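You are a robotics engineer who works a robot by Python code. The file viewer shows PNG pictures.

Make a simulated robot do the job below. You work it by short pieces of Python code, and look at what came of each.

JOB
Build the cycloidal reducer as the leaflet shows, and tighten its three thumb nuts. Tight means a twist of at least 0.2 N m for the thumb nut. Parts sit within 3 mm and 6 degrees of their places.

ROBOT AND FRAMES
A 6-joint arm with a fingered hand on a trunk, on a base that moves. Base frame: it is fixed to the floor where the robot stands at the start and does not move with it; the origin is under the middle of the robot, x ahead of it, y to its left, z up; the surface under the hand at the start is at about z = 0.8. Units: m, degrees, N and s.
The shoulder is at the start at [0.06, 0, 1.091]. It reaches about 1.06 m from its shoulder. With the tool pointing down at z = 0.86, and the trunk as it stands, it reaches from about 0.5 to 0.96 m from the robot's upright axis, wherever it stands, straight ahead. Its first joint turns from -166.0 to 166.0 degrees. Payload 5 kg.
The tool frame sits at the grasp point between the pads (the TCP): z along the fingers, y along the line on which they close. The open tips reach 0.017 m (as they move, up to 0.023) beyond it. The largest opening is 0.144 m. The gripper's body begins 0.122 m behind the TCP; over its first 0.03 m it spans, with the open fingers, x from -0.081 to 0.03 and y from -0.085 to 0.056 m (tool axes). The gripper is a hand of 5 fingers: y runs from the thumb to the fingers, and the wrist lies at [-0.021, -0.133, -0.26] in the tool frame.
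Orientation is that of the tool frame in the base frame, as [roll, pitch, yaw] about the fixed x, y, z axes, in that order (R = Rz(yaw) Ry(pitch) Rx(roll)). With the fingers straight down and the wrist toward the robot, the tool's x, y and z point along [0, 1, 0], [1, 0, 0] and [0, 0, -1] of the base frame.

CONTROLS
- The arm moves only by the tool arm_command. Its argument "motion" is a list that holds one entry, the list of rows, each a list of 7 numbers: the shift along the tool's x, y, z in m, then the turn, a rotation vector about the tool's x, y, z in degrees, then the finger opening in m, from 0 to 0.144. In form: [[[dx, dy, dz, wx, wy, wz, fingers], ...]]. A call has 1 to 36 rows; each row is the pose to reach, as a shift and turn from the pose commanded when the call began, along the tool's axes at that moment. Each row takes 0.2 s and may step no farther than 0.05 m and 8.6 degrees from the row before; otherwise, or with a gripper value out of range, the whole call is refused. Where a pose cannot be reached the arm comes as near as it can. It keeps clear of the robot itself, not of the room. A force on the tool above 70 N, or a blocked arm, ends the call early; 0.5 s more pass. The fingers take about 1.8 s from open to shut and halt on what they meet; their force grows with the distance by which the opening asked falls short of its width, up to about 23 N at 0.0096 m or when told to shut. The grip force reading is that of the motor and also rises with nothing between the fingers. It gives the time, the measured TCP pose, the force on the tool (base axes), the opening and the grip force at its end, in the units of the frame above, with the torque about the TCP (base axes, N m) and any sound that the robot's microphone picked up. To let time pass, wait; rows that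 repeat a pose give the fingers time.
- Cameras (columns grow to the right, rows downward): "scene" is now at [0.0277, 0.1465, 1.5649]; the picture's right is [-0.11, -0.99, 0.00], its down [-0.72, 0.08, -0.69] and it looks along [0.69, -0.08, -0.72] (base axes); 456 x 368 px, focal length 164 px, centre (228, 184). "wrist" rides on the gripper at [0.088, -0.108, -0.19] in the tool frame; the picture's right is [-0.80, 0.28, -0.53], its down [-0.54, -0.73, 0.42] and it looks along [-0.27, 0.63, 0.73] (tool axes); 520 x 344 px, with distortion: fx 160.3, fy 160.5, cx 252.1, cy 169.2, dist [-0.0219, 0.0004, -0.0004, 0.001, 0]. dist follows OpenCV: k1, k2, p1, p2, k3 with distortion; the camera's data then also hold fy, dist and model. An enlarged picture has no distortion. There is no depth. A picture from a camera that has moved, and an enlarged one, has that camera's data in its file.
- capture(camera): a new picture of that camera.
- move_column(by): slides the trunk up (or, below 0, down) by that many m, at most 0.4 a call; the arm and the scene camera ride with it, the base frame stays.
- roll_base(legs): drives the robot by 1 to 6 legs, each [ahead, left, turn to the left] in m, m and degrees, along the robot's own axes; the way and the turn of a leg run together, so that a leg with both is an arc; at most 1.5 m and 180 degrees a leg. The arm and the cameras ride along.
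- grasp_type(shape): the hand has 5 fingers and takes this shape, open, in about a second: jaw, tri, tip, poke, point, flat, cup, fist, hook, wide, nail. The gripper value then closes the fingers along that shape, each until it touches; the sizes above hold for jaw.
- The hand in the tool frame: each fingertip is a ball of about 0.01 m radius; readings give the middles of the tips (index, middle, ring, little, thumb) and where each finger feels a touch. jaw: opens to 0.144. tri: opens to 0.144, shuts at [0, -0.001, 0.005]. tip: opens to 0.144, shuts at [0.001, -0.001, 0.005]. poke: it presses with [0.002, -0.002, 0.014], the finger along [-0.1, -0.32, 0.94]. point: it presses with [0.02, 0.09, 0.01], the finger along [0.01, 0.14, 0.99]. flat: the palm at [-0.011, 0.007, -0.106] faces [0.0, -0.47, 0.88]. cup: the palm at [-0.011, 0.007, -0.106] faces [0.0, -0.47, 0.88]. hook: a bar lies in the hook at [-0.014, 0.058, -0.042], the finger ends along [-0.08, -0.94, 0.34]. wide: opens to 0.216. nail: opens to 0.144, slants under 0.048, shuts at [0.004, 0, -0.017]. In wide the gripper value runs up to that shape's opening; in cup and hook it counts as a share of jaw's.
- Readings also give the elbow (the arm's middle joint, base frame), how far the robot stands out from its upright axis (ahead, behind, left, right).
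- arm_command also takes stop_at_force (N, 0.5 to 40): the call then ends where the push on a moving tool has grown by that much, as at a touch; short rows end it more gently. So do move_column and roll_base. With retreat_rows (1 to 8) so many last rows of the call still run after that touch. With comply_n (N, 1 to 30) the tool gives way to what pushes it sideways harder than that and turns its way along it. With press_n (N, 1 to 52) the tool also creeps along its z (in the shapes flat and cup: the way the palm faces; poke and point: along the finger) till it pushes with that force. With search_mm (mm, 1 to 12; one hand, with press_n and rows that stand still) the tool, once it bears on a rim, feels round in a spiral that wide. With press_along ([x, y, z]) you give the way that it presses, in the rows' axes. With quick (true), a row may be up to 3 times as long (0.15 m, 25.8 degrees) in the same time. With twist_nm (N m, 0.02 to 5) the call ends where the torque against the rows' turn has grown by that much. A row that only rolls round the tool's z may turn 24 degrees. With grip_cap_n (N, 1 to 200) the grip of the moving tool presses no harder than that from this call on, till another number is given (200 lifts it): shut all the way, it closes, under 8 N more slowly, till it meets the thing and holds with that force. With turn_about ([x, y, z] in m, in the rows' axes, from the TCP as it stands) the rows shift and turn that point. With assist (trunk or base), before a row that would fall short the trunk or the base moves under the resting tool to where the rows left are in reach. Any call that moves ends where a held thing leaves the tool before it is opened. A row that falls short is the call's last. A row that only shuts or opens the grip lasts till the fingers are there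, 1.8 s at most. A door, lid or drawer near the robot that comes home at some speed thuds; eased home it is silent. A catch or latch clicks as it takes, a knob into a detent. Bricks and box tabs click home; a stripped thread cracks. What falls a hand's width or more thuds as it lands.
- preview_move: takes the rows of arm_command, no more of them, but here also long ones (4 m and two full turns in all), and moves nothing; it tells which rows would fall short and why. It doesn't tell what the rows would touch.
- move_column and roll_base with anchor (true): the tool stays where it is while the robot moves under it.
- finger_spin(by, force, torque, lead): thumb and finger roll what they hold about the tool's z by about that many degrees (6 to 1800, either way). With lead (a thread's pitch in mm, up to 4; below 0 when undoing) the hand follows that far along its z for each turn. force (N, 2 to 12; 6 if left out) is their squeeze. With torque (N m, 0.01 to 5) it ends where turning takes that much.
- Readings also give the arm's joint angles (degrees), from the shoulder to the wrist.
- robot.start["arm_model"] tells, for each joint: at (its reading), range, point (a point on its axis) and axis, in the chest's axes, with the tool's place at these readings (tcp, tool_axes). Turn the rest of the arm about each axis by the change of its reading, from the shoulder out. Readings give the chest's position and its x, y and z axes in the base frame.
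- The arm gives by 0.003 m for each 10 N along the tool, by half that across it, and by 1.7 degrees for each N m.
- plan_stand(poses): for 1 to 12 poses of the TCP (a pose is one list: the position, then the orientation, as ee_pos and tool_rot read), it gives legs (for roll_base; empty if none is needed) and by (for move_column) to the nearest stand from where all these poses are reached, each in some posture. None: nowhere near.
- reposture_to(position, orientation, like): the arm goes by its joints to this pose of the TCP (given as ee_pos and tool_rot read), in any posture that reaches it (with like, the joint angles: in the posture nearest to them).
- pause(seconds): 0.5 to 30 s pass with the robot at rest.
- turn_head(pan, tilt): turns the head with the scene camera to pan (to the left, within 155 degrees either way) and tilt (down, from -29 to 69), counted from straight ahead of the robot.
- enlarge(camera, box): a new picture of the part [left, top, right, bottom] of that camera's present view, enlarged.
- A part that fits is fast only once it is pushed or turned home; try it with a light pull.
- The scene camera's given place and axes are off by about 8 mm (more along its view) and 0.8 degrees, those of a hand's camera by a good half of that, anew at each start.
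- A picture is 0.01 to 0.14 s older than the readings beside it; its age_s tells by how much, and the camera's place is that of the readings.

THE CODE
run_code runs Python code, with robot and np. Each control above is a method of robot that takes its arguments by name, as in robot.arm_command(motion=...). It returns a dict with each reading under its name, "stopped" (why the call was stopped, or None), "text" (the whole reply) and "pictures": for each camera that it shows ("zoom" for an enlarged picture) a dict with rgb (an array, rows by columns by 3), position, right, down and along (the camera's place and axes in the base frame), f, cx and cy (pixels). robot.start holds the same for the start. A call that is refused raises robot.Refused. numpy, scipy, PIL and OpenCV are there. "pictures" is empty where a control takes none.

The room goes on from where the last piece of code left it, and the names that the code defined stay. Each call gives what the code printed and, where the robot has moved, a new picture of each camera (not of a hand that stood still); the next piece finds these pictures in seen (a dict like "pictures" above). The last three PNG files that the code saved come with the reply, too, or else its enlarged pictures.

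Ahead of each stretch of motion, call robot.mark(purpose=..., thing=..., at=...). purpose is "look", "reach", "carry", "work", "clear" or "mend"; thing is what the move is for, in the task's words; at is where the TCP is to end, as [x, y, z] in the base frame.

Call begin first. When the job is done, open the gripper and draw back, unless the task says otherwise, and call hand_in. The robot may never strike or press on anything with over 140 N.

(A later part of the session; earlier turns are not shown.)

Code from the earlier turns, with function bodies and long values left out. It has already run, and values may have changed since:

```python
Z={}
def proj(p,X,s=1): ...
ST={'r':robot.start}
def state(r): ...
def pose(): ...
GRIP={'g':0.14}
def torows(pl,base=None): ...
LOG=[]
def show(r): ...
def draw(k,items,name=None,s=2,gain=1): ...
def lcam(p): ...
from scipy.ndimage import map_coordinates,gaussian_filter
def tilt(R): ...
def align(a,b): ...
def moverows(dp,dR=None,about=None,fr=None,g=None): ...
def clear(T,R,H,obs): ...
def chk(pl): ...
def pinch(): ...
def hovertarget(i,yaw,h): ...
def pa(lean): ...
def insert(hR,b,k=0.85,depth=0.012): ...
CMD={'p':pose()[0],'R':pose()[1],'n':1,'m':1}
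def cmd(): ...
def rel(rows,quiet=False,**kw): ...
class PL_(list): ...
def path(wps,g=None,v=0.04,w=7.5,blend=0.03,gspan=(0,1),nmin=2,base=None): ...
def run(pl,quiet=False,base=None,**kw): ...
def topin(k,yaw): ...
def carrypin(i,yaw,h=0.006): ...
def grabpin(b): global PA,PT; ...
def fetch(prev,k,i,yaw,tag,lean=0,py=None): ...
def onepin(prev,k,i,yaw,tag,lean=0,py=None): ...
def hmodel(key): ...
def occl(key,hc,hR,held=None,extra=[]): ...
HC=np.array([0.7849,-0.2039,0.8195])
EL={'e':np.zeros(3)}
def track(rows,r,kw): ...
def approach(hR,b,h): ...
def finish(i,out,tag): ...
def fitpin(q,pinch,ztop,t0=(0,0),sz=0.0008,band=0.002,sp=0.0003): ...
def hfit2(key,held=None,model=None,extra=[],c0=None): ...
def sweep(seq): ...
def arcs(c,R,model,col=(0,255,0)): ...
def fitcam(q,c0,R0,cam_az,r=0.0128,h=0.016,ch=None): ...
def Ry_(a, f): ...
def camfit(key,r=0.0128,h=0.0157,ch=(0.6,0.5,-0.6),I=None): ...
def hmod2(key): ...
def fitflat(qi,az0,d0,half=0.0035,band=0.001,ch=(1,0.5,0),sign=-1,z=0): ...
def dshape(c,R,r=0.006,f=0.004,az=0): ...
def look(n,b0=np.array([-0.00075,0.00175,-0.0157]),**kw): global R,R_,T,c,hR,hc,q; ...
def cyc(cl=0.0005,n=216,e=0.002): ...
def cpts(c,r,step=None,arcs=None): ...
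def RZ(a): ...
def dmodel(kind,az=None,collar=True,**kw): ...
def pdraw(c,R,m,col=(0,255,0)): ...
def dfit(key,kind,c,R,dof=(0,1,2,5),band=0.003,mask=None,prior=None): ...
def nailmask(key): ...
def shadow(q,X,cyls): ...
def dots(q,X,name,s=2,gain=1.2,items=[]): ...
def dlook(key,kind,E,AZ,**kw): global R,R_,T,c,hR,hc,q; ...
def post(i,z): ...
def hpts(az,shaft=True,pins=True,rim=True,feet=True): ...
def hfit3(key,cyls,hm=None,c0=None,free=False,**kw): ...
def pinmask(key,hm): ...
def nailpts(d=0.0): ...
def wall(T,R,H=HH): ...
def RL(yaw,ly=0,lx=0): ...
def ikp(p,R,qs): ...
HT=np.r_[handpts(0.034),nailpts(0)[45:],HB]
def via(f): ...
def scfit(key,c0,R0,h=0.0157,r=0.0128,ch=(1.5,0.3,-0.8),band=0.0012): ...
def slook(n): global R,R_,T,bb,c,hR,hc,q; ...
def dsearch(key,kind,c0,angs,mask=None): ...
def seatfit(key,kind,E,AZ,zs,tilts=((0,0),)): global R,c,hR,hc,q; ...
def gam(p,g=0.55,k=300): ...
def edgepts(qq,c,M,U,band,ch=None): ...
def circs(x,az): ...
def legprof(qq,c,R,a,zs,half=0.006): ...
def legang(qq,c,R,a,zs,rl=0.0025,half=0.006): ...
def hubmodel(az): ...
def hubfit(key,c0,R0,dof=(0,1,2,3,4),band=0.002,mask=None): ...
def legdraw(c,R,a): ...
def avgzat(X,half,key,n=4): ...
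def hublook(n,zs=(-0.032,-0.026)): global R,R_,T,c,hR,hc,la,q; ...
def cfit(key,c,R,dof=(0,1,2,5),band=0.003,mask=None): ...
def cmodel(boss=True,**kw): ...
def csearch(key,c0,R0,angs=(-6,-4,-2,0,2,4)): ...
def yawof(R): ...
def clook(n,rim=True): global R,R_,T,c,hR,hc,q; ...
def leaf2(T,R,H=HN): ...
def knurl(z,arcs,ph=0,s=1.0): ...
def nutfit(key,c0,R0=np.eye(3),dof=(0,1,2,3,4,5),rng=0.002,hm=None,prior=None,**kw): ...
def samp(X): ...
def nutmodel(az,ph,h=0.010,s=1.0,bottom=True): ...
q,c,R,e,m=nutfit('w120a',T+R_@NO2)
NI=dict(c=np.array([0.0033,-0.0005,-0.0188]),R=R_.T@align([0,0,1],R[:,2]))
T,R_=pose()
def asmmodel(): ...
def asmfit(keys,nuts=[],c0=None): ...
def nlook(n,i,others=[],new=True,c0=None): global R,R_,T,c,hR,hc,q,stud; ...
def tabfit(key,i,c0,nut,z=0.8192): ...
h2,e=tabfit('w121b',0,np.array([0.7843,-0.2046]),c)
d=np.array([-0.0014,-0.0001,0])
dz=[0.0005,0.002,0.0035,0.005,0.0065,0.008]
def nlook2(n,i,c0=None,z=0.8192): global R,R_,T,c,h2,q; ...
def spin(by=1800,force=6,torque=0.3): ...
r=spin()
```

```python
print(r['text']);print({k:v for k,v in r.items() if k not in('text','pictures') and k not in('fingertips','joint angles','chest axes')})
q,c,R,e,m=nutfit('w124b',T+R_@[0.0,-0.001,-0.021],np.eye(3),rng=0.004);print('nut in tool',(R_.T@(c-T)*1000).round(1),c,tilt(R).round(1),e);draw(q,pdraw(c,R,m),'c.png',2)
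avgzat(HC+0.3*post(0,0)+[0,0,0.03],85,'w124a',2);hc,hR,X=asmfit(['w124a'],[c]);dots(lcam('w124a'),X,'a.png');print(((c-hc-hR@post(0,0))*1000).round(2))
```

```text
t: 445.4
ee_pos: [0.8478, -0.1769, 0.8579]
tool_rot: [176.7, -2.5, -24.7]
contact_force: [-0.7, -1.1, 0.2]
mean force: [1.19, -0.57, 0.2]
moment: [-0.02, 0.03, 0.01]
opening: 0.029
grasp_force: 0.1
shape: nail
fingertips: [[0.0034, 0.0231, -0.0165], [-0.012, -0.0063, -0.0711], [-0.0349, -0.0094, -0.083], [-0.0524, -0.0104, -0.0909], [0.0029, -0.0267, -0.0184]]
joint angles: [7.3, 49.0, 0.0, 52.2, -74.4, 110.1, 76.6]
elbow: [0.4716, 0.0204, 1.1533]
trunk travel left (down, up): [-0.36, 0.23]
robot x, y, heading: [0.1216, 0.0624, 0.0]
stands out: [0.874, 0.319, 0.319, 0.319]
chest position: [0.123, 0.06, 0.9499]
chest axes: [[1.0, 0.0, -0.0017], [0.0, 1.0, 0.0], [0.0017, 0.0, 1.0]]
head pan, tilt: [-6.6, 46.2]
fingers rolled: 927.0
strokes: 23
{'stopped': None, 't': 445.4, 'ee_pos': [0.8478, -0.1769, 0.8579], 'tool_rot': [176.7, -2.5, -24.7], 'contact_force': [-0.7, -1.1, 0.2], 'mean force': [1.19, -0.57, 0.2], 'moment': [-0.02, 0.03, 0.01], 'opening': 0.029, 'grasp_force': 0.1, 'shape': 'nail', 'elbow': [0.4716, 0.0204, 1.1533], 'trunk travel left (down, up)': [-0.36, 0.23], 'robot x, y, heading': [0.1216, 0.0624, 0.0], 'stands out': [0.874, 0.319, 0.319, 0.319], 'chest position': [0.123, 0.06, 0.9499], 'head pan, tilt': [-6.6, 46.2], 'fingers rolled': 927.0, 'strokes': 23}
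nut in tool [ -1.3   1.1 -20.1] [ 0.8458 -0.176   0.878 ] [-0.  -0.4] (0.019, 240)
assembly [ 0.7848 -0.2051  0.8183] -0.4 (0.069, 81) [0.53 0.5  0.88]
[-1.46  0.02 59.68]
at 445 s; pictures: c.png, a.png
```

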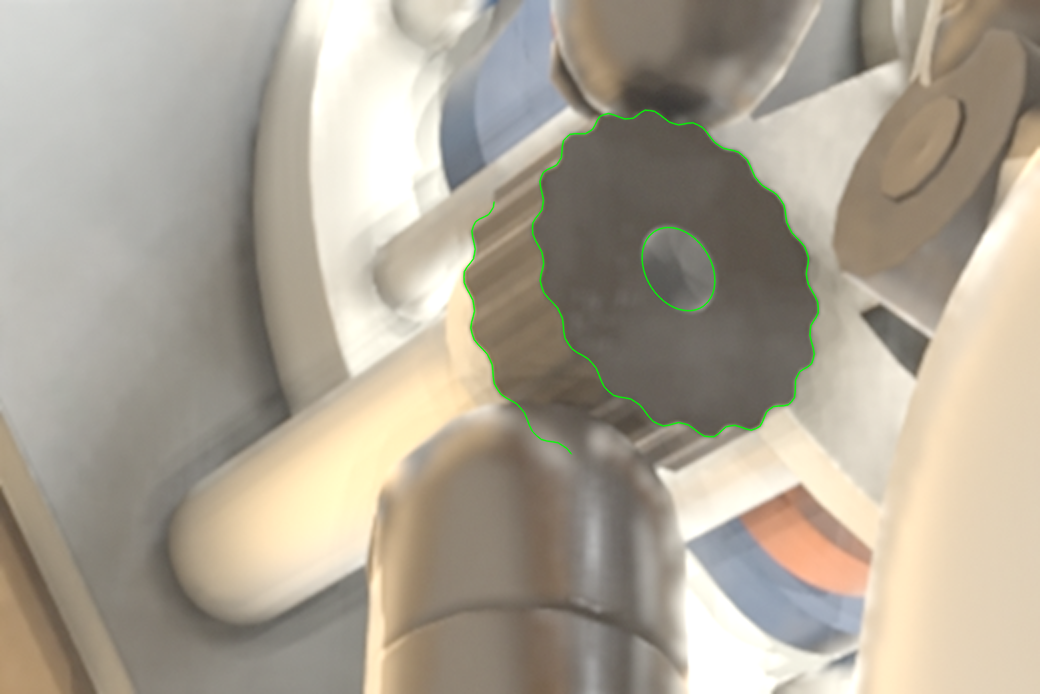

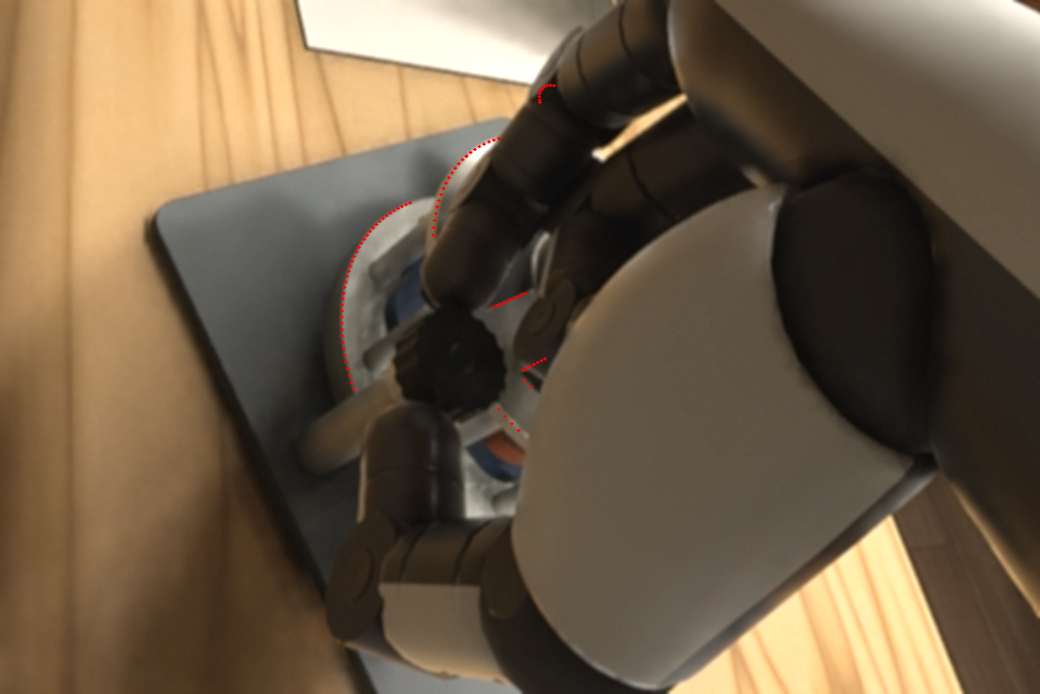

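```python
def nutheight(key,i,c,h0,z=0.8192,name=None):
    q=gam(lcam(key),0.8,260);hm=nailmask(key);h0=np.r_[h0[:2],z];p=post(i,0);v=q['position']-h0-p;az=np.degrees(np.arctan2(v[1],v[0]))
    m=asmmodel()[:-1]
    def mk(u0,X): return hm(u0,X)&shadow(q,X,[(c,0.0138,c[2]-0.0125,c[2]+0.0005),(h0,0.0225,z+0.047,z+0.0552)])
    best=[]
    for dx in np.arange(-0.002,0.0021,0.001):
        for dy in np.arange(-0.002,0.0021,0.001):
            try: c1,R1,e,sd=fitpts(q,h0+[dx,dy,0],np.eye(3),m,band=0.0008,it=4,dof=(0,1),mask=mk)
            except Exception: continue
            X=c1+np.concatenate([x[0] for x in m]);U=np.concatenate([x[1] for x in m]);u=proj(q,X);k=mk(None,X)&(u[:,0]>3)&(u[:,0]<516)&(u[:,1]>3)&(u[:,1]<343);g=q['rgb'].mean(2)
            f=lambda Y:map_coordinates(g,proj(q,Y)[:,::-1].T,order=1,mode='nearest');best.append((-np.minimum(np.abs(f(X[k]+0.0002*U[k])-f(X[k]-0.0002*U[k])),25).sum(),c1,X[k]))
    _,c1,X=min(best,key=lambda x:x[0]);d=c-q['position'];s=c1+p;t=((s-q['position'])[:2]@d[:2])/(d[:2]@d[:2]);Y=q['position']+t*d
    if name: dots(q,X,name,gain=1)
    return c1,round((Y[2]-z)*1000,2),((Y-s)[:2]*1000).round(2)
print(nutheight('w124b',0,c,np.array([0.7845,-0.205]),name='a.png'))
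for k,dz in(('w122b',-0.0171),('w123b',-0.0186)):
    Tk,Rk=Z[k]['tcp'],Z[k]['R'];_,ck,_,_,_=nutfit(k,Tk+Rk@[0.003,0.0003,dz]);print(k,nutheight(k,0,ck,np.array([0.784,-0.205])))
```

```text
(array([ 0.7846, -0.2053,  0.8192]), np.float64(59.86), array([-0.17,  0.29]))
w122b (array([ 0.7836, -0.2051,  0.8192]), np.float64(64.66), array([ 0.57, -0.12]))
w123b (array([ 0.784 , -0.2051,  0.8192]), np.float64(63.23), array([ 0.57, -0.12]))
at 445 s; pictures: a.png
```

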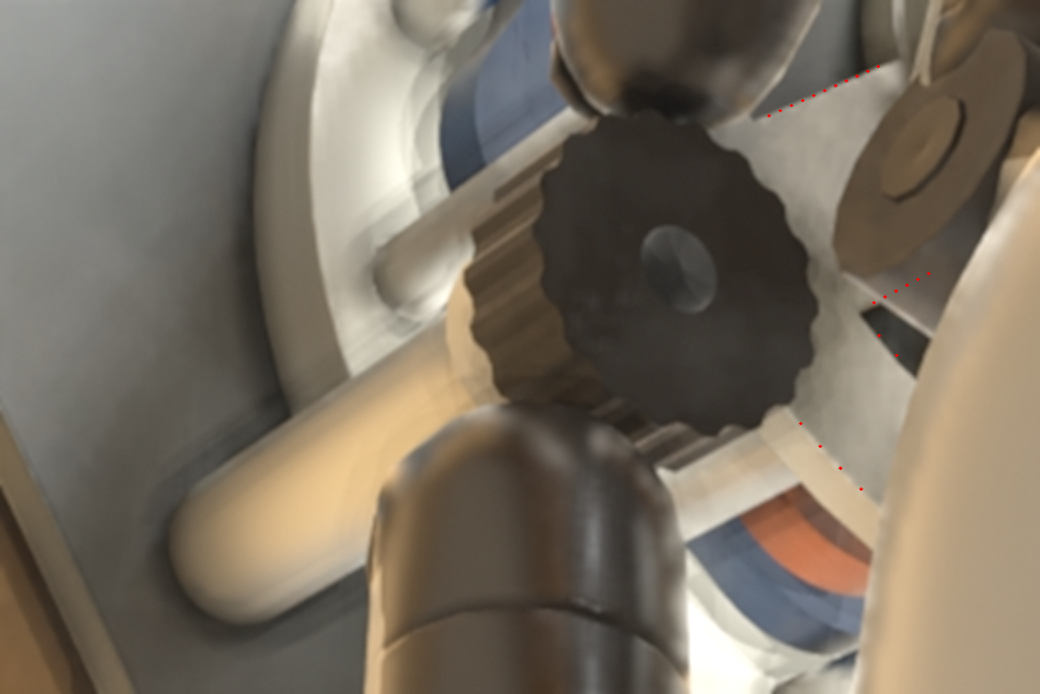

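```python
T,R_=pose();nutA=np.r_[np.array([0.7846,-0.2053])+post(0,0)[:2],0.8192+0.0599]
Rn=RL(25,0,2.5);NC=np.array([0.003,-0.0008,-0.0185]);Tn=nutA-Rn@NC;print(Tn,Tn-T)
Rm=RL(-22,0,2.5);Tm=nutA+[0,0,0.001]-Rm@NC
R0_=RL(0,0,2.5);T0_=nutA+[0,0,0.001]-R0_@NC
pl=path([(Tm,Rm),(T0_,R0_),(Tn,Rn)],g=0.033,v=0.006,w=8,blend=0.0005,gspan=(0,0.1),base=pose());chk(pl)
r=run(pl,stop_at_force=4)
T,R_=pose();avgzat(T,28,'w125b',3);q,c,R,e,m=nutfit('w125b',T+R_@NC,rng=0.003);print('nut in tool',(R_.T@(c-T)*1000).round(1),tilt(R).round(1),e,nutheight('w125b',0,c,np.array([0.7845,-0.205]),name='a.png'))
```

```text
[ 0.8448 -0.1785  0.8607] [-0.003  -0.0016  0.0028]
n 9 end [ 11.  28.  85. -58.  57.  62.   0.] j4max 85.0 j6min 57.0 step 9.0 leaflet 75
t: 447.6 | ee_pos: [0.8461, -0.1781, 0.8613] | tool_rot: [177.4, -0.4, 25.1] | contact_force: [-0.1, -0.7, 0.0] | moment: [0.0, -0.01, 0.04] | opening: 0.0341 | grasp_force: 0.0 | joint angles: [11.4, 27.9, 0.0, 85.8, -57.8, 56.7, 62.5] | joints allow a turn about the tool's z of: [70.0, -40.0]
   index [ 0.0034  0.0271 -0.0154] thumb [ 0.0018 -0.028  -0.0172] mid [ 0.0026 -0.0005 -0.0163]
nut in tool [  3.   -0.  -17.9] [ 0.1 -0.3] (0.019, 292) (array([ 0.786 , -0.2058,  0.8192]), np.float64(59.73), array([ 0.07, -0.01]))
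at 448 s; pictures: scene, wrist, a.png
```

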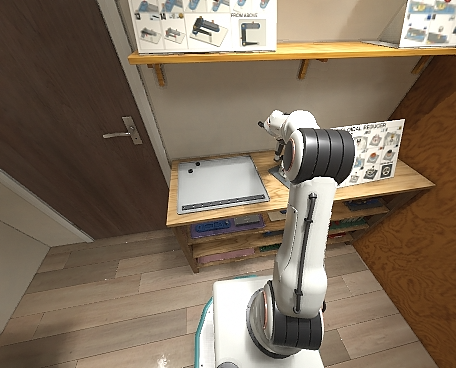

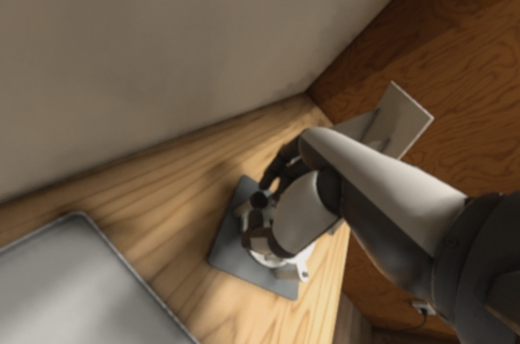

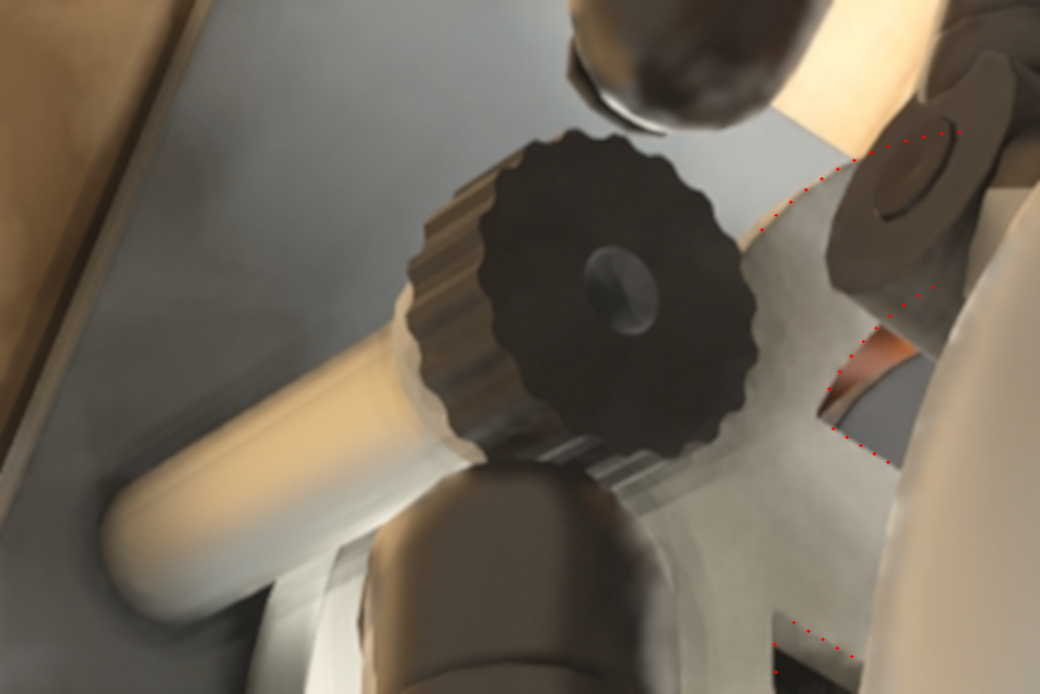

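```python
def spin(by=1800,force=6,lead=1.0,**kw):
    r=state(robot.finger_spin(by=by,force=force,lead=lead,**kw));LOG.append(r['text']);GRIP['g']=r['opening'];CMD['p'],CMD['R']=pose();EL['e']=np.zeros(3);show(r);return r
def ncheck(n,i,rng=0.003,h0=np.array([0.785,-0.205])):
    global q,c,R,T,R_
    T,R_=pose();avgzat(T,28,n,3);q,c,R,e,m=nutfit(n,T+R_@NC,rng=rng);o=nutheight(n,i,c,h0,name='a.png');print('nut in tool',(R_.T@(c-T)*1000).round(1),'tilt',tilt(R).round(1),'knurl',round(yawof(R)+np.degrees(np.arctan2(*m[1][0][np.argmax(np.hypot(*m[1][0][:10,:2].T)),1::-1])),1)%20,e,'top',o);return o
r=spin(720);o=ncheck('w126b',0)
```

```text
t: 514.3 | ee_pos: [0.8494, -0.1786, 0.8606] | tool_rot: [178.1, -2.6, -24.0] | contact_force: [-1.3, -1.5, 3.4] | mean force: [2.38, -1.18, 1.37] | moment: [-0.03, 0.03, 0.01] | opening: 0.0291 | grasp_force: 0.0 | touch: [[-0.0015, 0.021, -0.0066], -, -, -, -] | joint angles: [7.9, 48.4, 0.0, 52.6, -72.5, 108.4, 76.3] | fingers rolled: 293.0 | strokes: 8
   index [ 0.003   0.0249 -0.0147] thumb [ 0.0045 -0.026  -0.0165] mid [ 0.0037 -0.0006 -0.0156]
nut in tool [ -3.7  -0.7 -18.7] tilt [-0. -0.] knurl 5.0 (0.022, 275) top (array([ 0.7875, -0.2037,  0.8192]), np.float64(64.83), array([-0.35,  0.63]))
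at 514 s; pictures: scene, wrist, a.png
```

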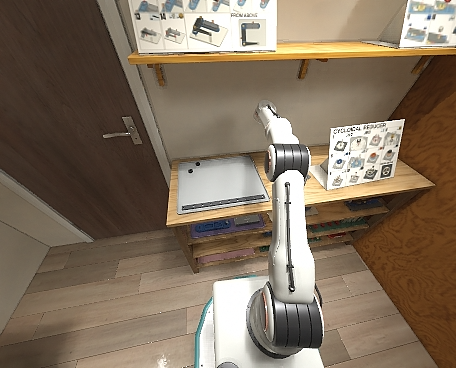

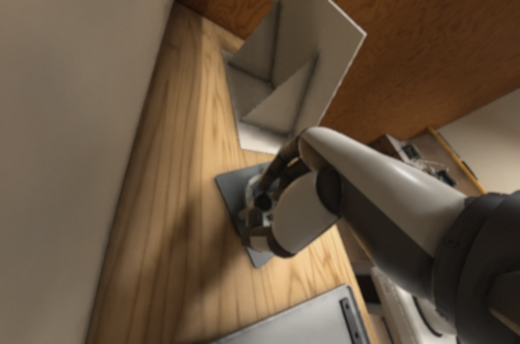

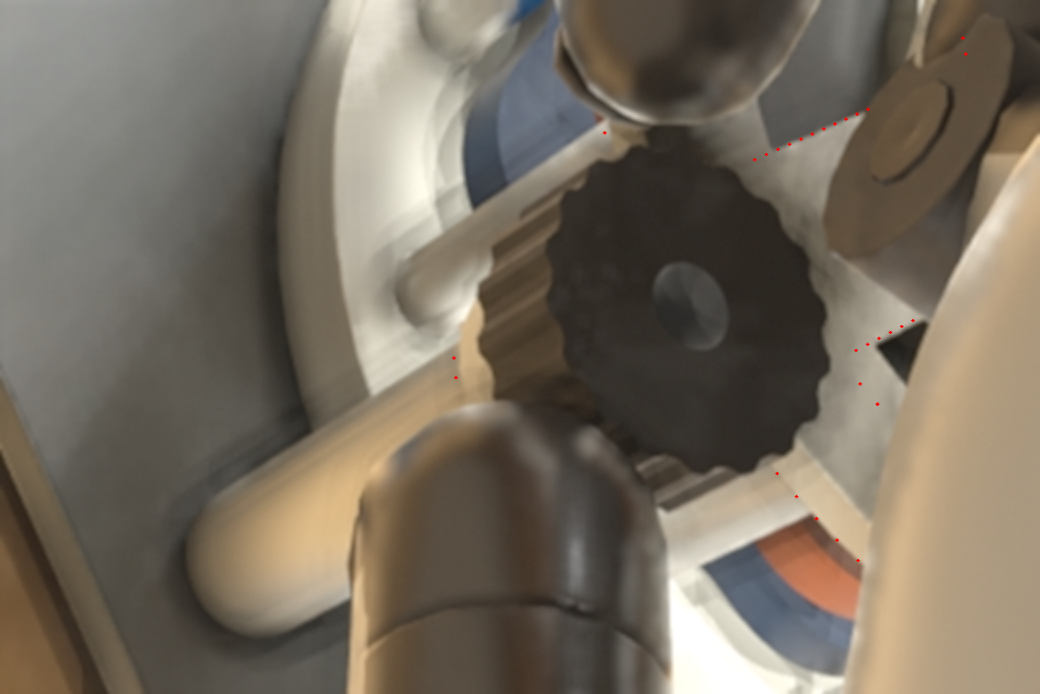

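```python
T,R_=pose();nutA=np.r_[np.array([0.7853,-0.2055])+post(0,0)[:2],0.8192+0.0597]
NC=np.array([0.003,-0.0008,-0.019]);wps=[]
for y,dz in((-24,0.003),(-10,0.003),(15,0.002),(30,0.001),(45,0)):
    Rn=RL(y,0,2.5);wps.append((nutA+[0,0,dz]-Rn@NC,Rn))
robot.mark(purpose='work',thing='thumb nut',at=[float(a) for a in wps[-1][0]])
pl=path(wps,g=0.034,v=0.006,w=8,blend=0.0005,gspan=(0,0.1),base=pose());chk(pl);print(min(wall(p,R2,HT) for p,R2,g in pl))
r=run(pl,stop_at_force=6)
o=ncheck('w127b',0)
```

```text
n 12 end [ 15.  24.  91. -45.  39.  43.   0.] j4max 91.0 j6min 39.0 step 10.0 leaflet 72
24
t: 517.2 | ee_pos: [0.8462, -0.1793, 0.8582] | tool_rot: [177.3, -0.4, 45.0] | contact_force: [-0.2, -0.1, -0.2] | moment: [0.04, 0.0, 0.03] | opening: 0.0342 | grasp_force: 0.0 | joint angles: [15.7, 24.1, 0.0, 91.9, -44.4, 38.1, 43.9] | joints allow a turn about the tool's z of: [90.0, -10.0]
   index [ 0.003   0.0272 -0.0161] thumb [ 0.0031 -0.0286 -0.0169] mid [ 0.003  -0.0007 -0.0165]
nut in tool [  3.   -0.2 -20.3] tilt [ 0.1 -0.2] knurl 2.5 (0.018, 284) top (array([ 0.7849, -0.2057,  0.8192]), np.float64(59.68), array([0.22, 0.03]))
at 517 s; pictures: scene, wrist, a.png
```

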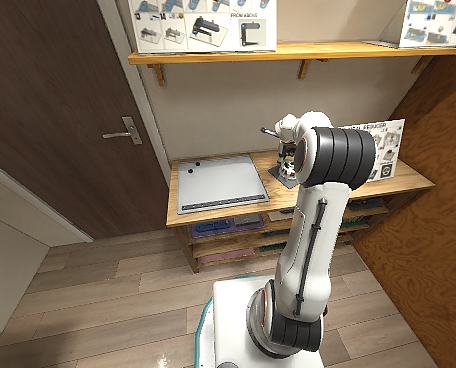

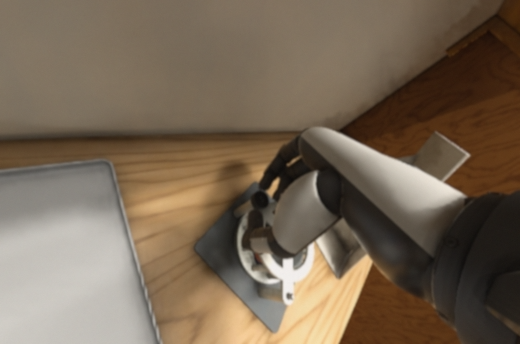

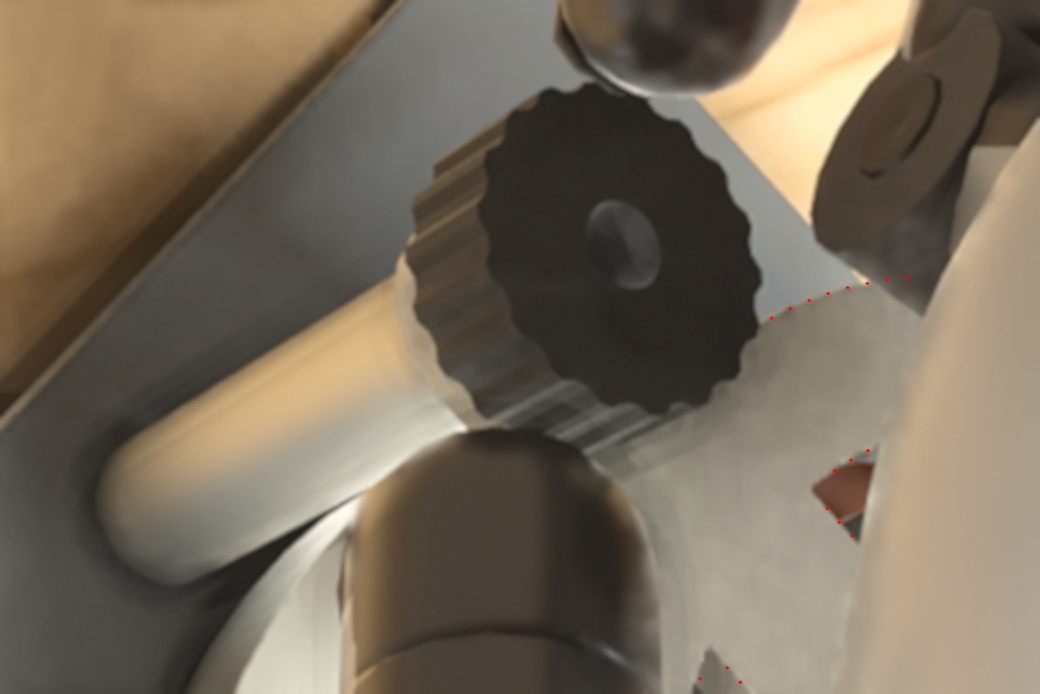

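```python
import inspect
print(ST['r']['text'])
o=ncheck('w146',0)
from PIL import Image
cw=robot.capture(camera='wrist')['pictures']['wrist'];Image.fromarray(np.asarray(cw['rgb'])).resize((1040,688)).save('b.png')
cs=robot.capture(camera='scene')['pictures']['scene'];Image.fromarray(np.asarray(cs['rgb'])).resize((912,736)).save('c.png')
```

```text
t: 517.2
ee_pos: [0.8462, -0.1793, 0.8582]
tool_rot: [177.3, -0.4, 45.0]
contact_force: [-0.2, -0.1, -0.2]
moment: [0.04, 0.0, 0.03]
opening: 0.0342
grasp_force: 0.0
shape: nail
fingertips: [[0.003, 0.0272, -0.0161], [-0.0117, -0.0049, -0.0671], [-0.0348, -0.0103, -0.0789], [-0.052, -0.0122, -0.0868], [0.0031, -0.0286, -0.0169]]
joint angles: [15.7, 24.1, 0.0, 91.9, -44.4, 38.1, 43.9]
elbow: [0.3543, 0.0125, 1.2578]
joints allow a turn about the tool's z of: [90.0, -10.0]
trunk travel left (down, up): [-0.36, 0.23]
robot x, y, heading: [0.1216, 0.0624, 0.0]
stands out: [0.793, 0.319, 0.319, 0.322]
chest position: [0.1225, 0.0599, 0.9499]
chest axes: [[1.0, 0.0, -0.0012], [0.0, 1.0, 0.0002], [0.0012, -0.0002, 1.0]]
head pan, tilt: [-6.6, 46.2]
nut in tool [  3.   -0.1 -20.2] tilt [ 0.1 -0.2] knurl 2.5 (0.018, 284) top (array([ 0.7849, -0.2057,  0.8192]), np.float64(59.68), array([0.21, 0.03]))
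at 517 s; pictures: a.png, b.png, c.png
```

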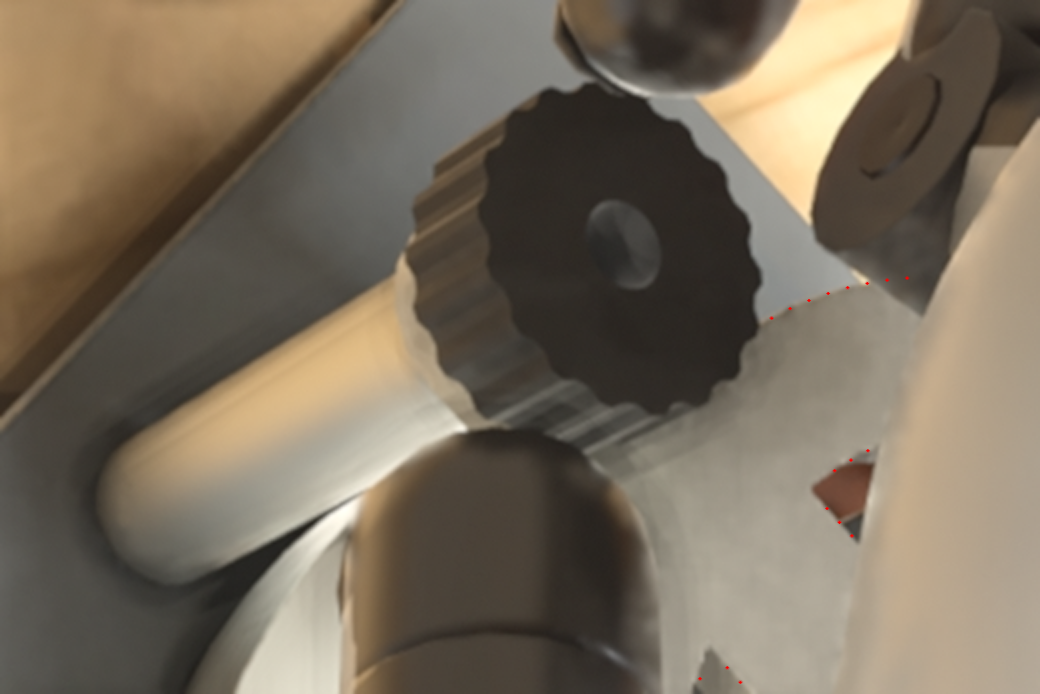

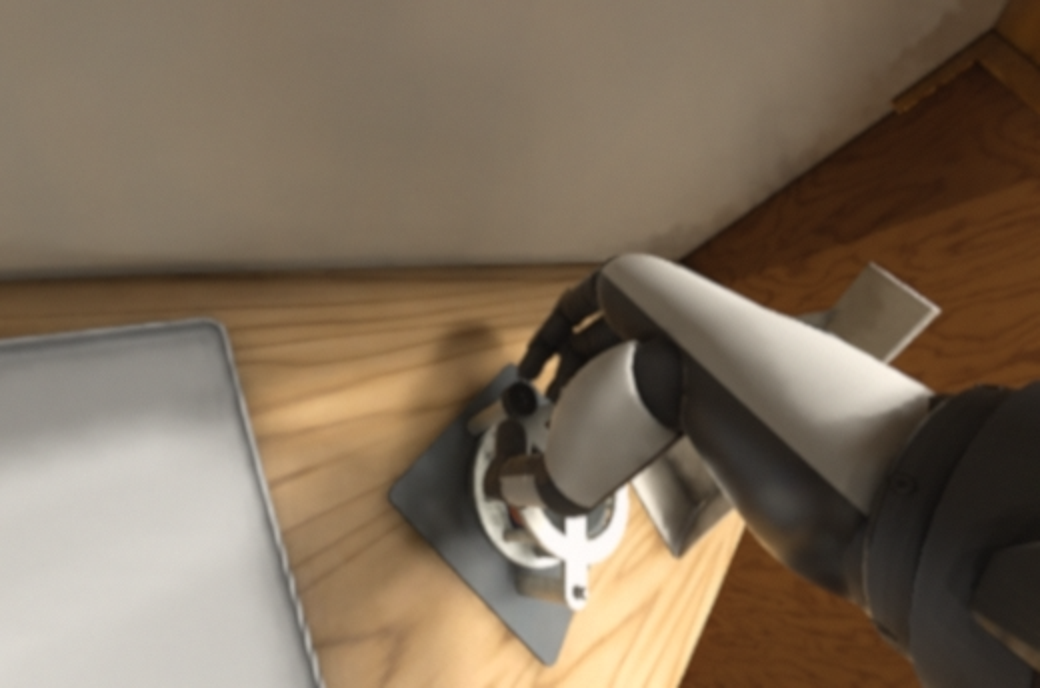

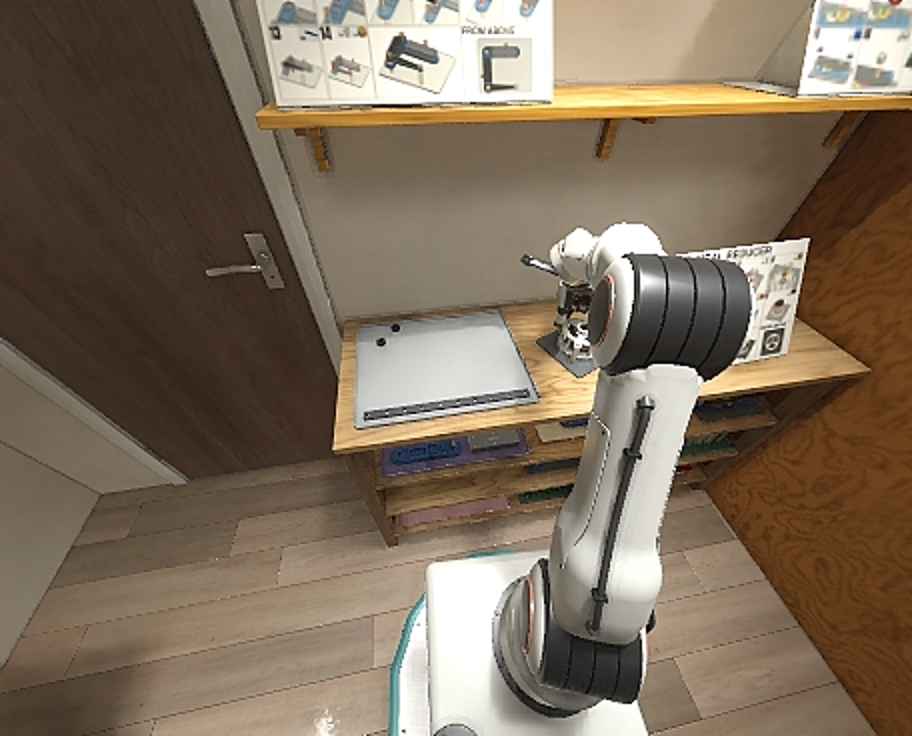

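```python
T,R_=pose();NA=T+R_@np.array([0.003,-0.0003,-0.0202])
robot.mark(purpose='work',thing='thumb nut',at=[float(x) for x in T])
r=rel([[0,0,0,0,0,0,0.0]],grip_cap_n=22)
def mz(r,n):
    F=np.array(r['contact_force']);M=np.array(r['moment']);return (M+np.cross(np.array(r['ee_pos'])-n,F))[2].round(3)
print('Mz',mz(r,NA))
```

```text
t: 518.7 | ee_pos: [0.8462, -0.1795, 0.8571] | tool_rot: [177.3, -0.5, 44.9] | contact_force: [-1.3, -0.7, 0.6] | mean force: [-0.05, -0.3, 0.01] | moment: [0.03, -0.06, -0.01] | opening: 0.0182 | grasp_force: 21.8 | touch: [[0.0041, 0.0107, -0.0159], -, -, -, [0.0034, -0.0145, -0.0174]] | joint angles: [15.7, 24.1, 0.0, 92.0, -44.4, 38.0, 44.1] | joints allow a turn about the tool's z of: [90.0, -10.0]
   index [ 0.0039  0.0172 -0.0167] thumb [ 0.0036 -0.0231 -0.0181] mid [ 0.0037 -0.0029 -0.0174]
Mz -0.013
at 519 s; pictures: scene, wrist
```

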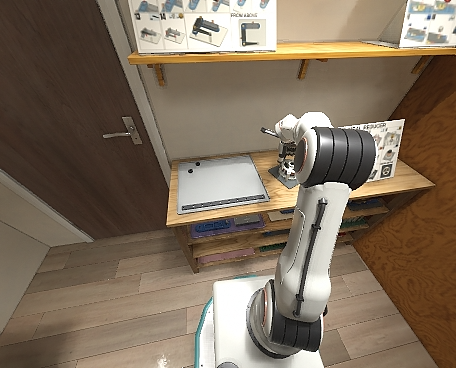

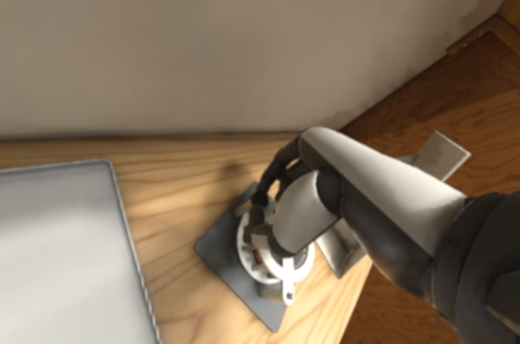

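```python
def turn(n,ang,step=2.0,tw=0.3,hold=0):
    k=int(np.ceil(abs(ang)/step));fr=list(np.arange(1,k+1)/k)+[1]*hold
    pl=moverows([np.zeros(3)]*len(fr),RZ(-ang),n,fr)
    y0=ST['r']['tool_rot'][2];r=rel(torows(pl),twist_nm=tw);print('turned',round(y0-r['tool_rot'][2],1),'Mz',mz(r,n),'stopped:',r['stopped']);return r
r=turn(NA,40)
o=ncheck('w148',0)
```

```text
t: 526.4 | ee_pos: [0.8449, -0.1771, 0.8581] | tool_rot: [177.5, -0.4, 5.6] | contact_force: [-0.2, -0.5, 0.1] | moment: [-0.03, -0.01, 0.28] | opening: 0.0173 | grasp_force: 22.6 | touch: [[0.0031, 0.0114, -0.0164], -, -, -, [0.0037, -0.0149, -0.0181]] | joint angles: [8.7, 34.9, 0.0, 75.3, -64.4, 77.0, 71.2] | joints allow a turn about the tool's z of: [40.0, -60.0]
   index [ 0.0039  0.0172 -0.0167] thumb [ 0.0017 -0.0231 -0.0178] mid [ 0.0028 -0.0029 -0.0173]
turned 39.3 Mz 0.281 stopped: None
nut in tool [  1.7  -0.2 -20.9] tilt [-0.3 -0. ] knurl 1.0 (0.019, 207) top (array([ 0.7841, -0.2054,  0.8192]), np.float64(59.73), array([-0.12,  0.07]))
at 526 s; pictures: scene, wrist, a.png
```

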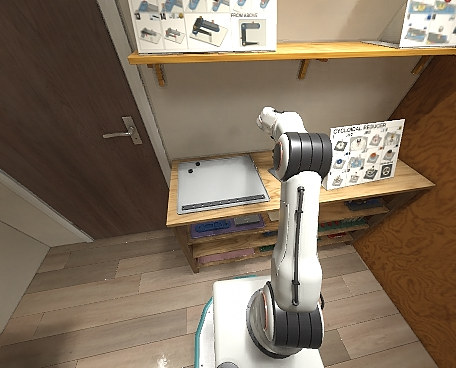

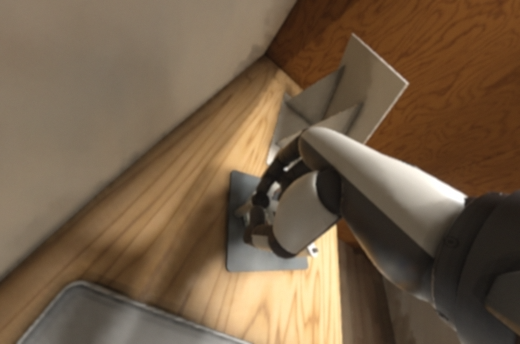

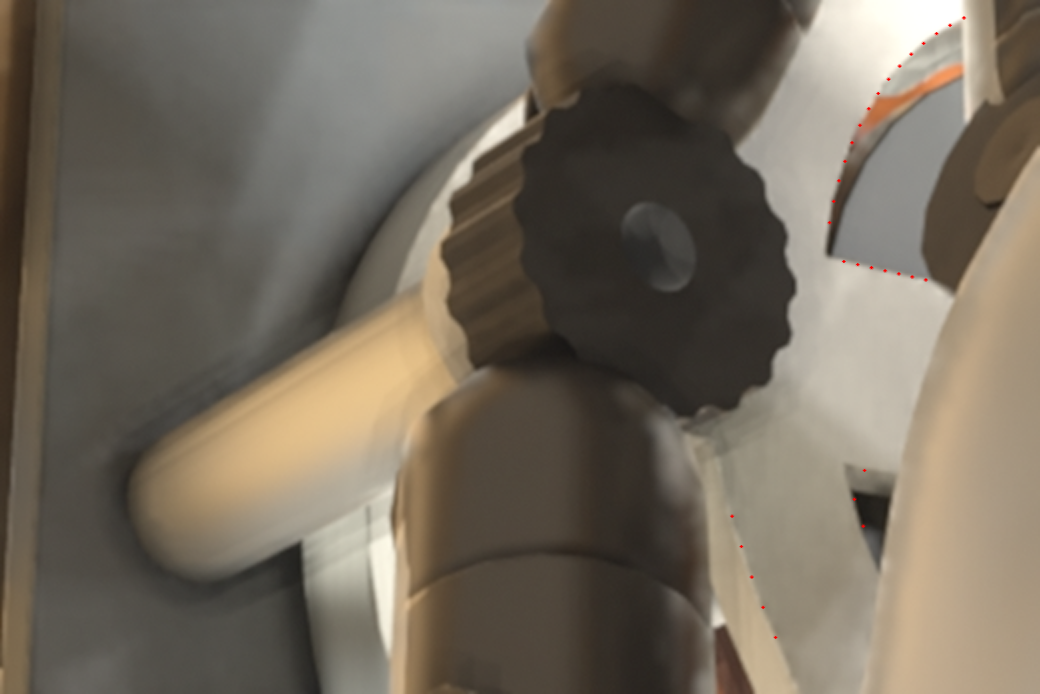

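```python
r=robot.capture(camera='wrist');print(r['text']);print([k for k in r.keys()])
def mmean(n=8):
    M=[]
    for i in range(n):
        r=robot.capture(camera='wrist')
        if 'moment' in r: M.append(np.r_[r['moment'],r['contact_force']])
    return np.array(M)
print(mmean())
```

```text
taken
['stopped', 'text', 'taken', 'pictures']
[]
at 526 s; pictures: none, as the robot has not moved
```

```python
for i in range(2):
    r=state(robot.pause(seconds=0.5));print(r['moment'],r['contact_force'],r.get('mean force'),mz(r,NA))
print(r['text'])
```

```text
[0.0, -0.01, 0.26] [0.2, 0.2, -0.1] [-0.17, -0.08, 0.07] 0.26
[-0.03, -0.01, 0.29] [-0.1, -0.1, 0.2] [-0.12, 0.14, 0.0] 0.29
t: 527.4
ee_pos: [0.8448, -0.1771, 0.8582]
tool_rot: [177.4, -0.3, 5.6]
contact_force: [-0.1, -0.1, 0.2]
mean force: [-0.12, 0.14, 0.0]
moment: [-0.03, -0.01, 0.29]
opening: 0.0172
grasp_force: 22.3
shape: nail
fingertips: [[0.0039, 0.0172, -0.0167], [-0.0124, -0.0039, -0.0841], [-0.0355, -0.0061, -0.0929], [-0.0532, -0.0068, -0.1], [0.0017, -0.0231, -0.0178]]
touch: [[0.0029, 0.0115, -0.0157], -, -, -, [0.004, -0.0153, -0.0172]]
joint angles: [8.7, 34.9, 0.0, 75.3, -64.4, 77.0, 71.2]
elbow: [0.4151, 0.0227, 1.2203]
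trunk travel left (down, up): [-0.36, 0.23]
robot x, y, heading: [0.1216, 0.0624, 0.0]
stands out: [0.814, 0.319, 0.319, 0.319]
chest position: [0.1228, 0.06, 0.9499]
chest axes: [[1.0, 0.0, -0.0015], [0.0, 1.0, 0.0], [0.0015, 0.0, 1.0]]
head pan, tilt: [-6.6, 46.2]
at 527 s; pictures: scene, wrist
```

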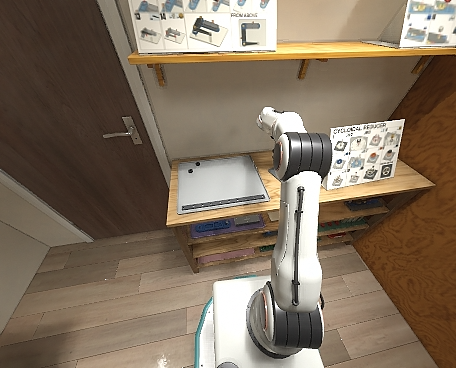

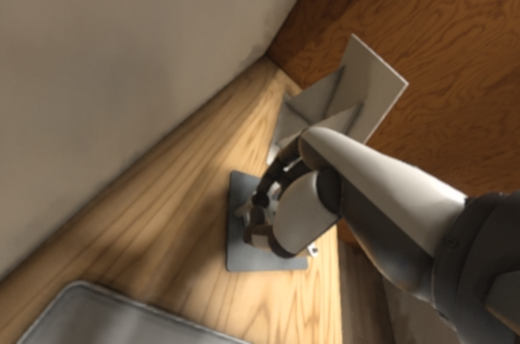

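```python
n1=np.array([0.8545,0.343,0.817]);n2=np.array([0.914,0.304,0.817])
T,R_=pose()
for yaw in (-5,0,5,10,20):
    Rn=RL(yaw,0,2.5);P=n1-Rn@np.array([0.003,-0.0008,-0.018]);print(yaw,P.round(4),'wall',wall(P,Rn,HT),'n2 clear',round(clear(P,Rn,nailpts(-0.001),[(n2,0.0131,0.817)])*1000,1))
Rn=RL(5,0,2.5);P=n1-Rn@np.array([0.003,-0.0008,-0.018])+[0,0,0.020]
pl=path([(T+[0,0,0.04],R_),([0.84,0.0,0.905],Rn),(P+[0,-0.03,0.04],Rn),(P,Rn)],g=0.034,v=0.045,gspan=(0,0.01),base=(T,R_))
chk(pl);print(min(wall(p,R,HT) for p,R,g in pl));print(np.array([p for p,R,g in pl]).round(4))
```

```text
-5 [0.8514 0.3417 0.7991] wall 5 n2 clear 40.2
0 [0.8515 0.3414 0.7991] wall 14 n2 clear 36.4
5 [0.8516 0.3412 0.7991] wall 24 n2 clear 32.5
10 [0.8518 0.3409 0.7991] wall 34 n2 clear 28.6
20 [0.8522 0.3405 0.7991] wall 57 n2 clear 20.9
n 15 end [-34.  74.  12. -92. 142.  55.   2.] j4max 75.0 j6min 77.0 step 15.0 leaflet 96
Traceback (most recent call last):
  File "code208", line 7, in <module>
    chk(pl);print(min(wall(p,R,HT) for p,R,g in pl));print(np.array([p for p,R,g in pl]).round(4))
    ~~~^^^^
  File "code74", line 9, in chk
    assert Q[:,6].max()<1 and lf>=8 and np.abs(np.diff(Q,axis=0)).max()<30
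           ^^^^^^^^^^^^^^^^^^^^^^^^^^^^^^^^^^^^^^^^^^^^^^^^^^^^^^^^^^^^^^^
AssertionError
at 527 s; pictures: none, as the robot has not moved
```

```python
for yaw in (10,15,20,25):
    Rn=RL(yaw,0,2.5);P=n1-Rn@np.array([0.003,-0.0008,-0.018])+[0,0,0.020]
    pl=path([(T+[0,0,0.04],R_),([0.84,0.0,0.905],RL((yaw+5)/2,0,2.5)),(P+[0,-0.03,0.04],Rn),(P,Rn)],g=0.034,v=0.045,gspan=(0,0.01),base=(T,R_))
    try: chk(pl)
    except AssertionError: print('bad')
    print(yaw,min(wall(p,R,HT) for p,R,g in pl), round(clear(P-[0,0,0.02],Rn,nailpts(-0.001),[(n2,0.0131,0.817)])*1000,1))
print([ (j['range']) for j in robot.start['arm_model']['joints']] if isinstance(robot.start['arm_model'],dict) and 'joints' in robot.start['arm_model'] else robot.start['arm_model'])
```

```text
n 15 end [-34.  67.  26. -83. 129.  65.   0.] j4max 75.0 j6min 77.0 step 11.0 leaflet 96
10 34 28.6
n 15 end [-34.  61.  37. -77. 118.  70.   0.] j4max 76.0 j6min 77.0 step 9.0 leaflet 96
15 45 24.7
n 15 end [-34.  57.  44. -74. 110.  72.   0.] j4max 78.0 j6min 77.0 step 7.0 leaflet 96
20 57 20.9
n 15 end [-34.  53.  51. -71. 103.  74.   0.] j4max 79.0 j6min 77.0 step 6.0 leaflet 96
25 69 17.3
{'at': [-0.92, -14.42, 0.0, 126.72, -10.21, 35.61, -7.46], 'range': [[-164.0, 164.0], [-84.0, 118.0], [0.0, 0.0], [2.0, 147.0], [-164.0, 164.0], [-164.0, 164.0], [-172.0, 172.0]], 'point': [[0.0596, -0.0004, -0.1714], [0.0595, -0.0005, 0.0003], [0.0331, -0.0009, 0.103], [0.0092, -0.0014, 0.3526], [0.1455, 0.0008, 0.339], [0.4037, 0.005, 0.2333], [0.4458, 0.005, 0.1774]], 'axis': [[0.0004, 0.0004, -1.0], [-0.0161, 0.9999, 0.0004], [0.0, 0.0, 0.0], [-0.0161, 0.9999, 0.0004], [0.9253, 0.015, -0.379], [0.3909, 0.8587, -0.3313], [0.6022, 0.0003, -0.7983]], 'slides': [False, False, False, False, False, False, False], 'tcp':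 [0.5371, 0.0264, -0.0268], 'tool_axes': [[-0.0001, 1.0, 0.0004], [1.0, 0.0001, 0.0005], [0.0005, 0.0004, -1.0]]}
at 527 s; pictures: none, as the robot has not moved
```

```python
Rn=RL(20,0,2.5);P=n1-Rn@np.array([0.003,-0.0008,-0.018])+[0,0,0.021]
robot.mark(purpose='clear',thing='thumb nut',at=[float(x) for x in T+[0,0,0.04]])
r=rel([[0,0,0,0,0,0,0.034]],quiet=True)
T,R_=pose();CMD['p'],CMD['R']=T,R_
robot.mark(purpose='reach',thing='thumb nut',at=[float(x) for x in P])
pl=path([(T+[0,0,0.04],R_),([0.84,0.0,0.905],RL(12,0,2.5)),(P+[0,-0.03,0.04],Rn),(P,Rn)],g=0.034,v=0.045,base=(T,R_))
chk(pl);print(np.array([p for p,R,g in pl])[:4].round(4))
r=run(pl)
T,R_=pose();avgzat(T,30,'w151',3)
q,c,R,e,m=nutfit('w151',n1,dof=(0,1,5),rng=0.004);print(c,e,(R_.T@(c-T)*1000).round(1));draw(q,pdraw(c,R,m),'a.png',2)
```

```text
n 15 end [-34.  57.  44. -74. 110.  72.   0.] j4max 77.0 j6min 78.0 step 7.0 leaflet 97
[[ 0.8447 -0.1769  0.8723]
 [ 0.8443 -0.162   0.8974]
 [ 0.8432 -0.1203  0.9003]
 [ 0.8421 -0.0773  0.902 ]]
   landed off by [ 1.7 -2.3 -0.1] [-0.16  0.15 -0.2 ]
t: 533.1 | ee_pos: [0.8539, 0.3382, 0.82] | tool_rot: [177.4, 0.2, 19.8] | contact_force: [-0.4, -1.4, -0.3] | moment: [0.0, 0.01, 0.02] | opening: 0.0346 | grasp_force: 0.1 | joint angles: [-34.0, 56.4, 0.0, 44.4, -73.6, 110.2, 72.1] | joints allow a turn about the tool's z of: [10.0, -80.0]
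   index [ 0.0028  0.0278 -0.0159] thumb [ 0.0024 -0.0283 -0.0179] mid [ 0.0026 -0.0003 -0.0169]
[0.8531 0.3405 0.817 ] (0.021, 217) [ 0.  -2.6  2.9]
at 533 s; pictures: scene, wrist, a.png
```

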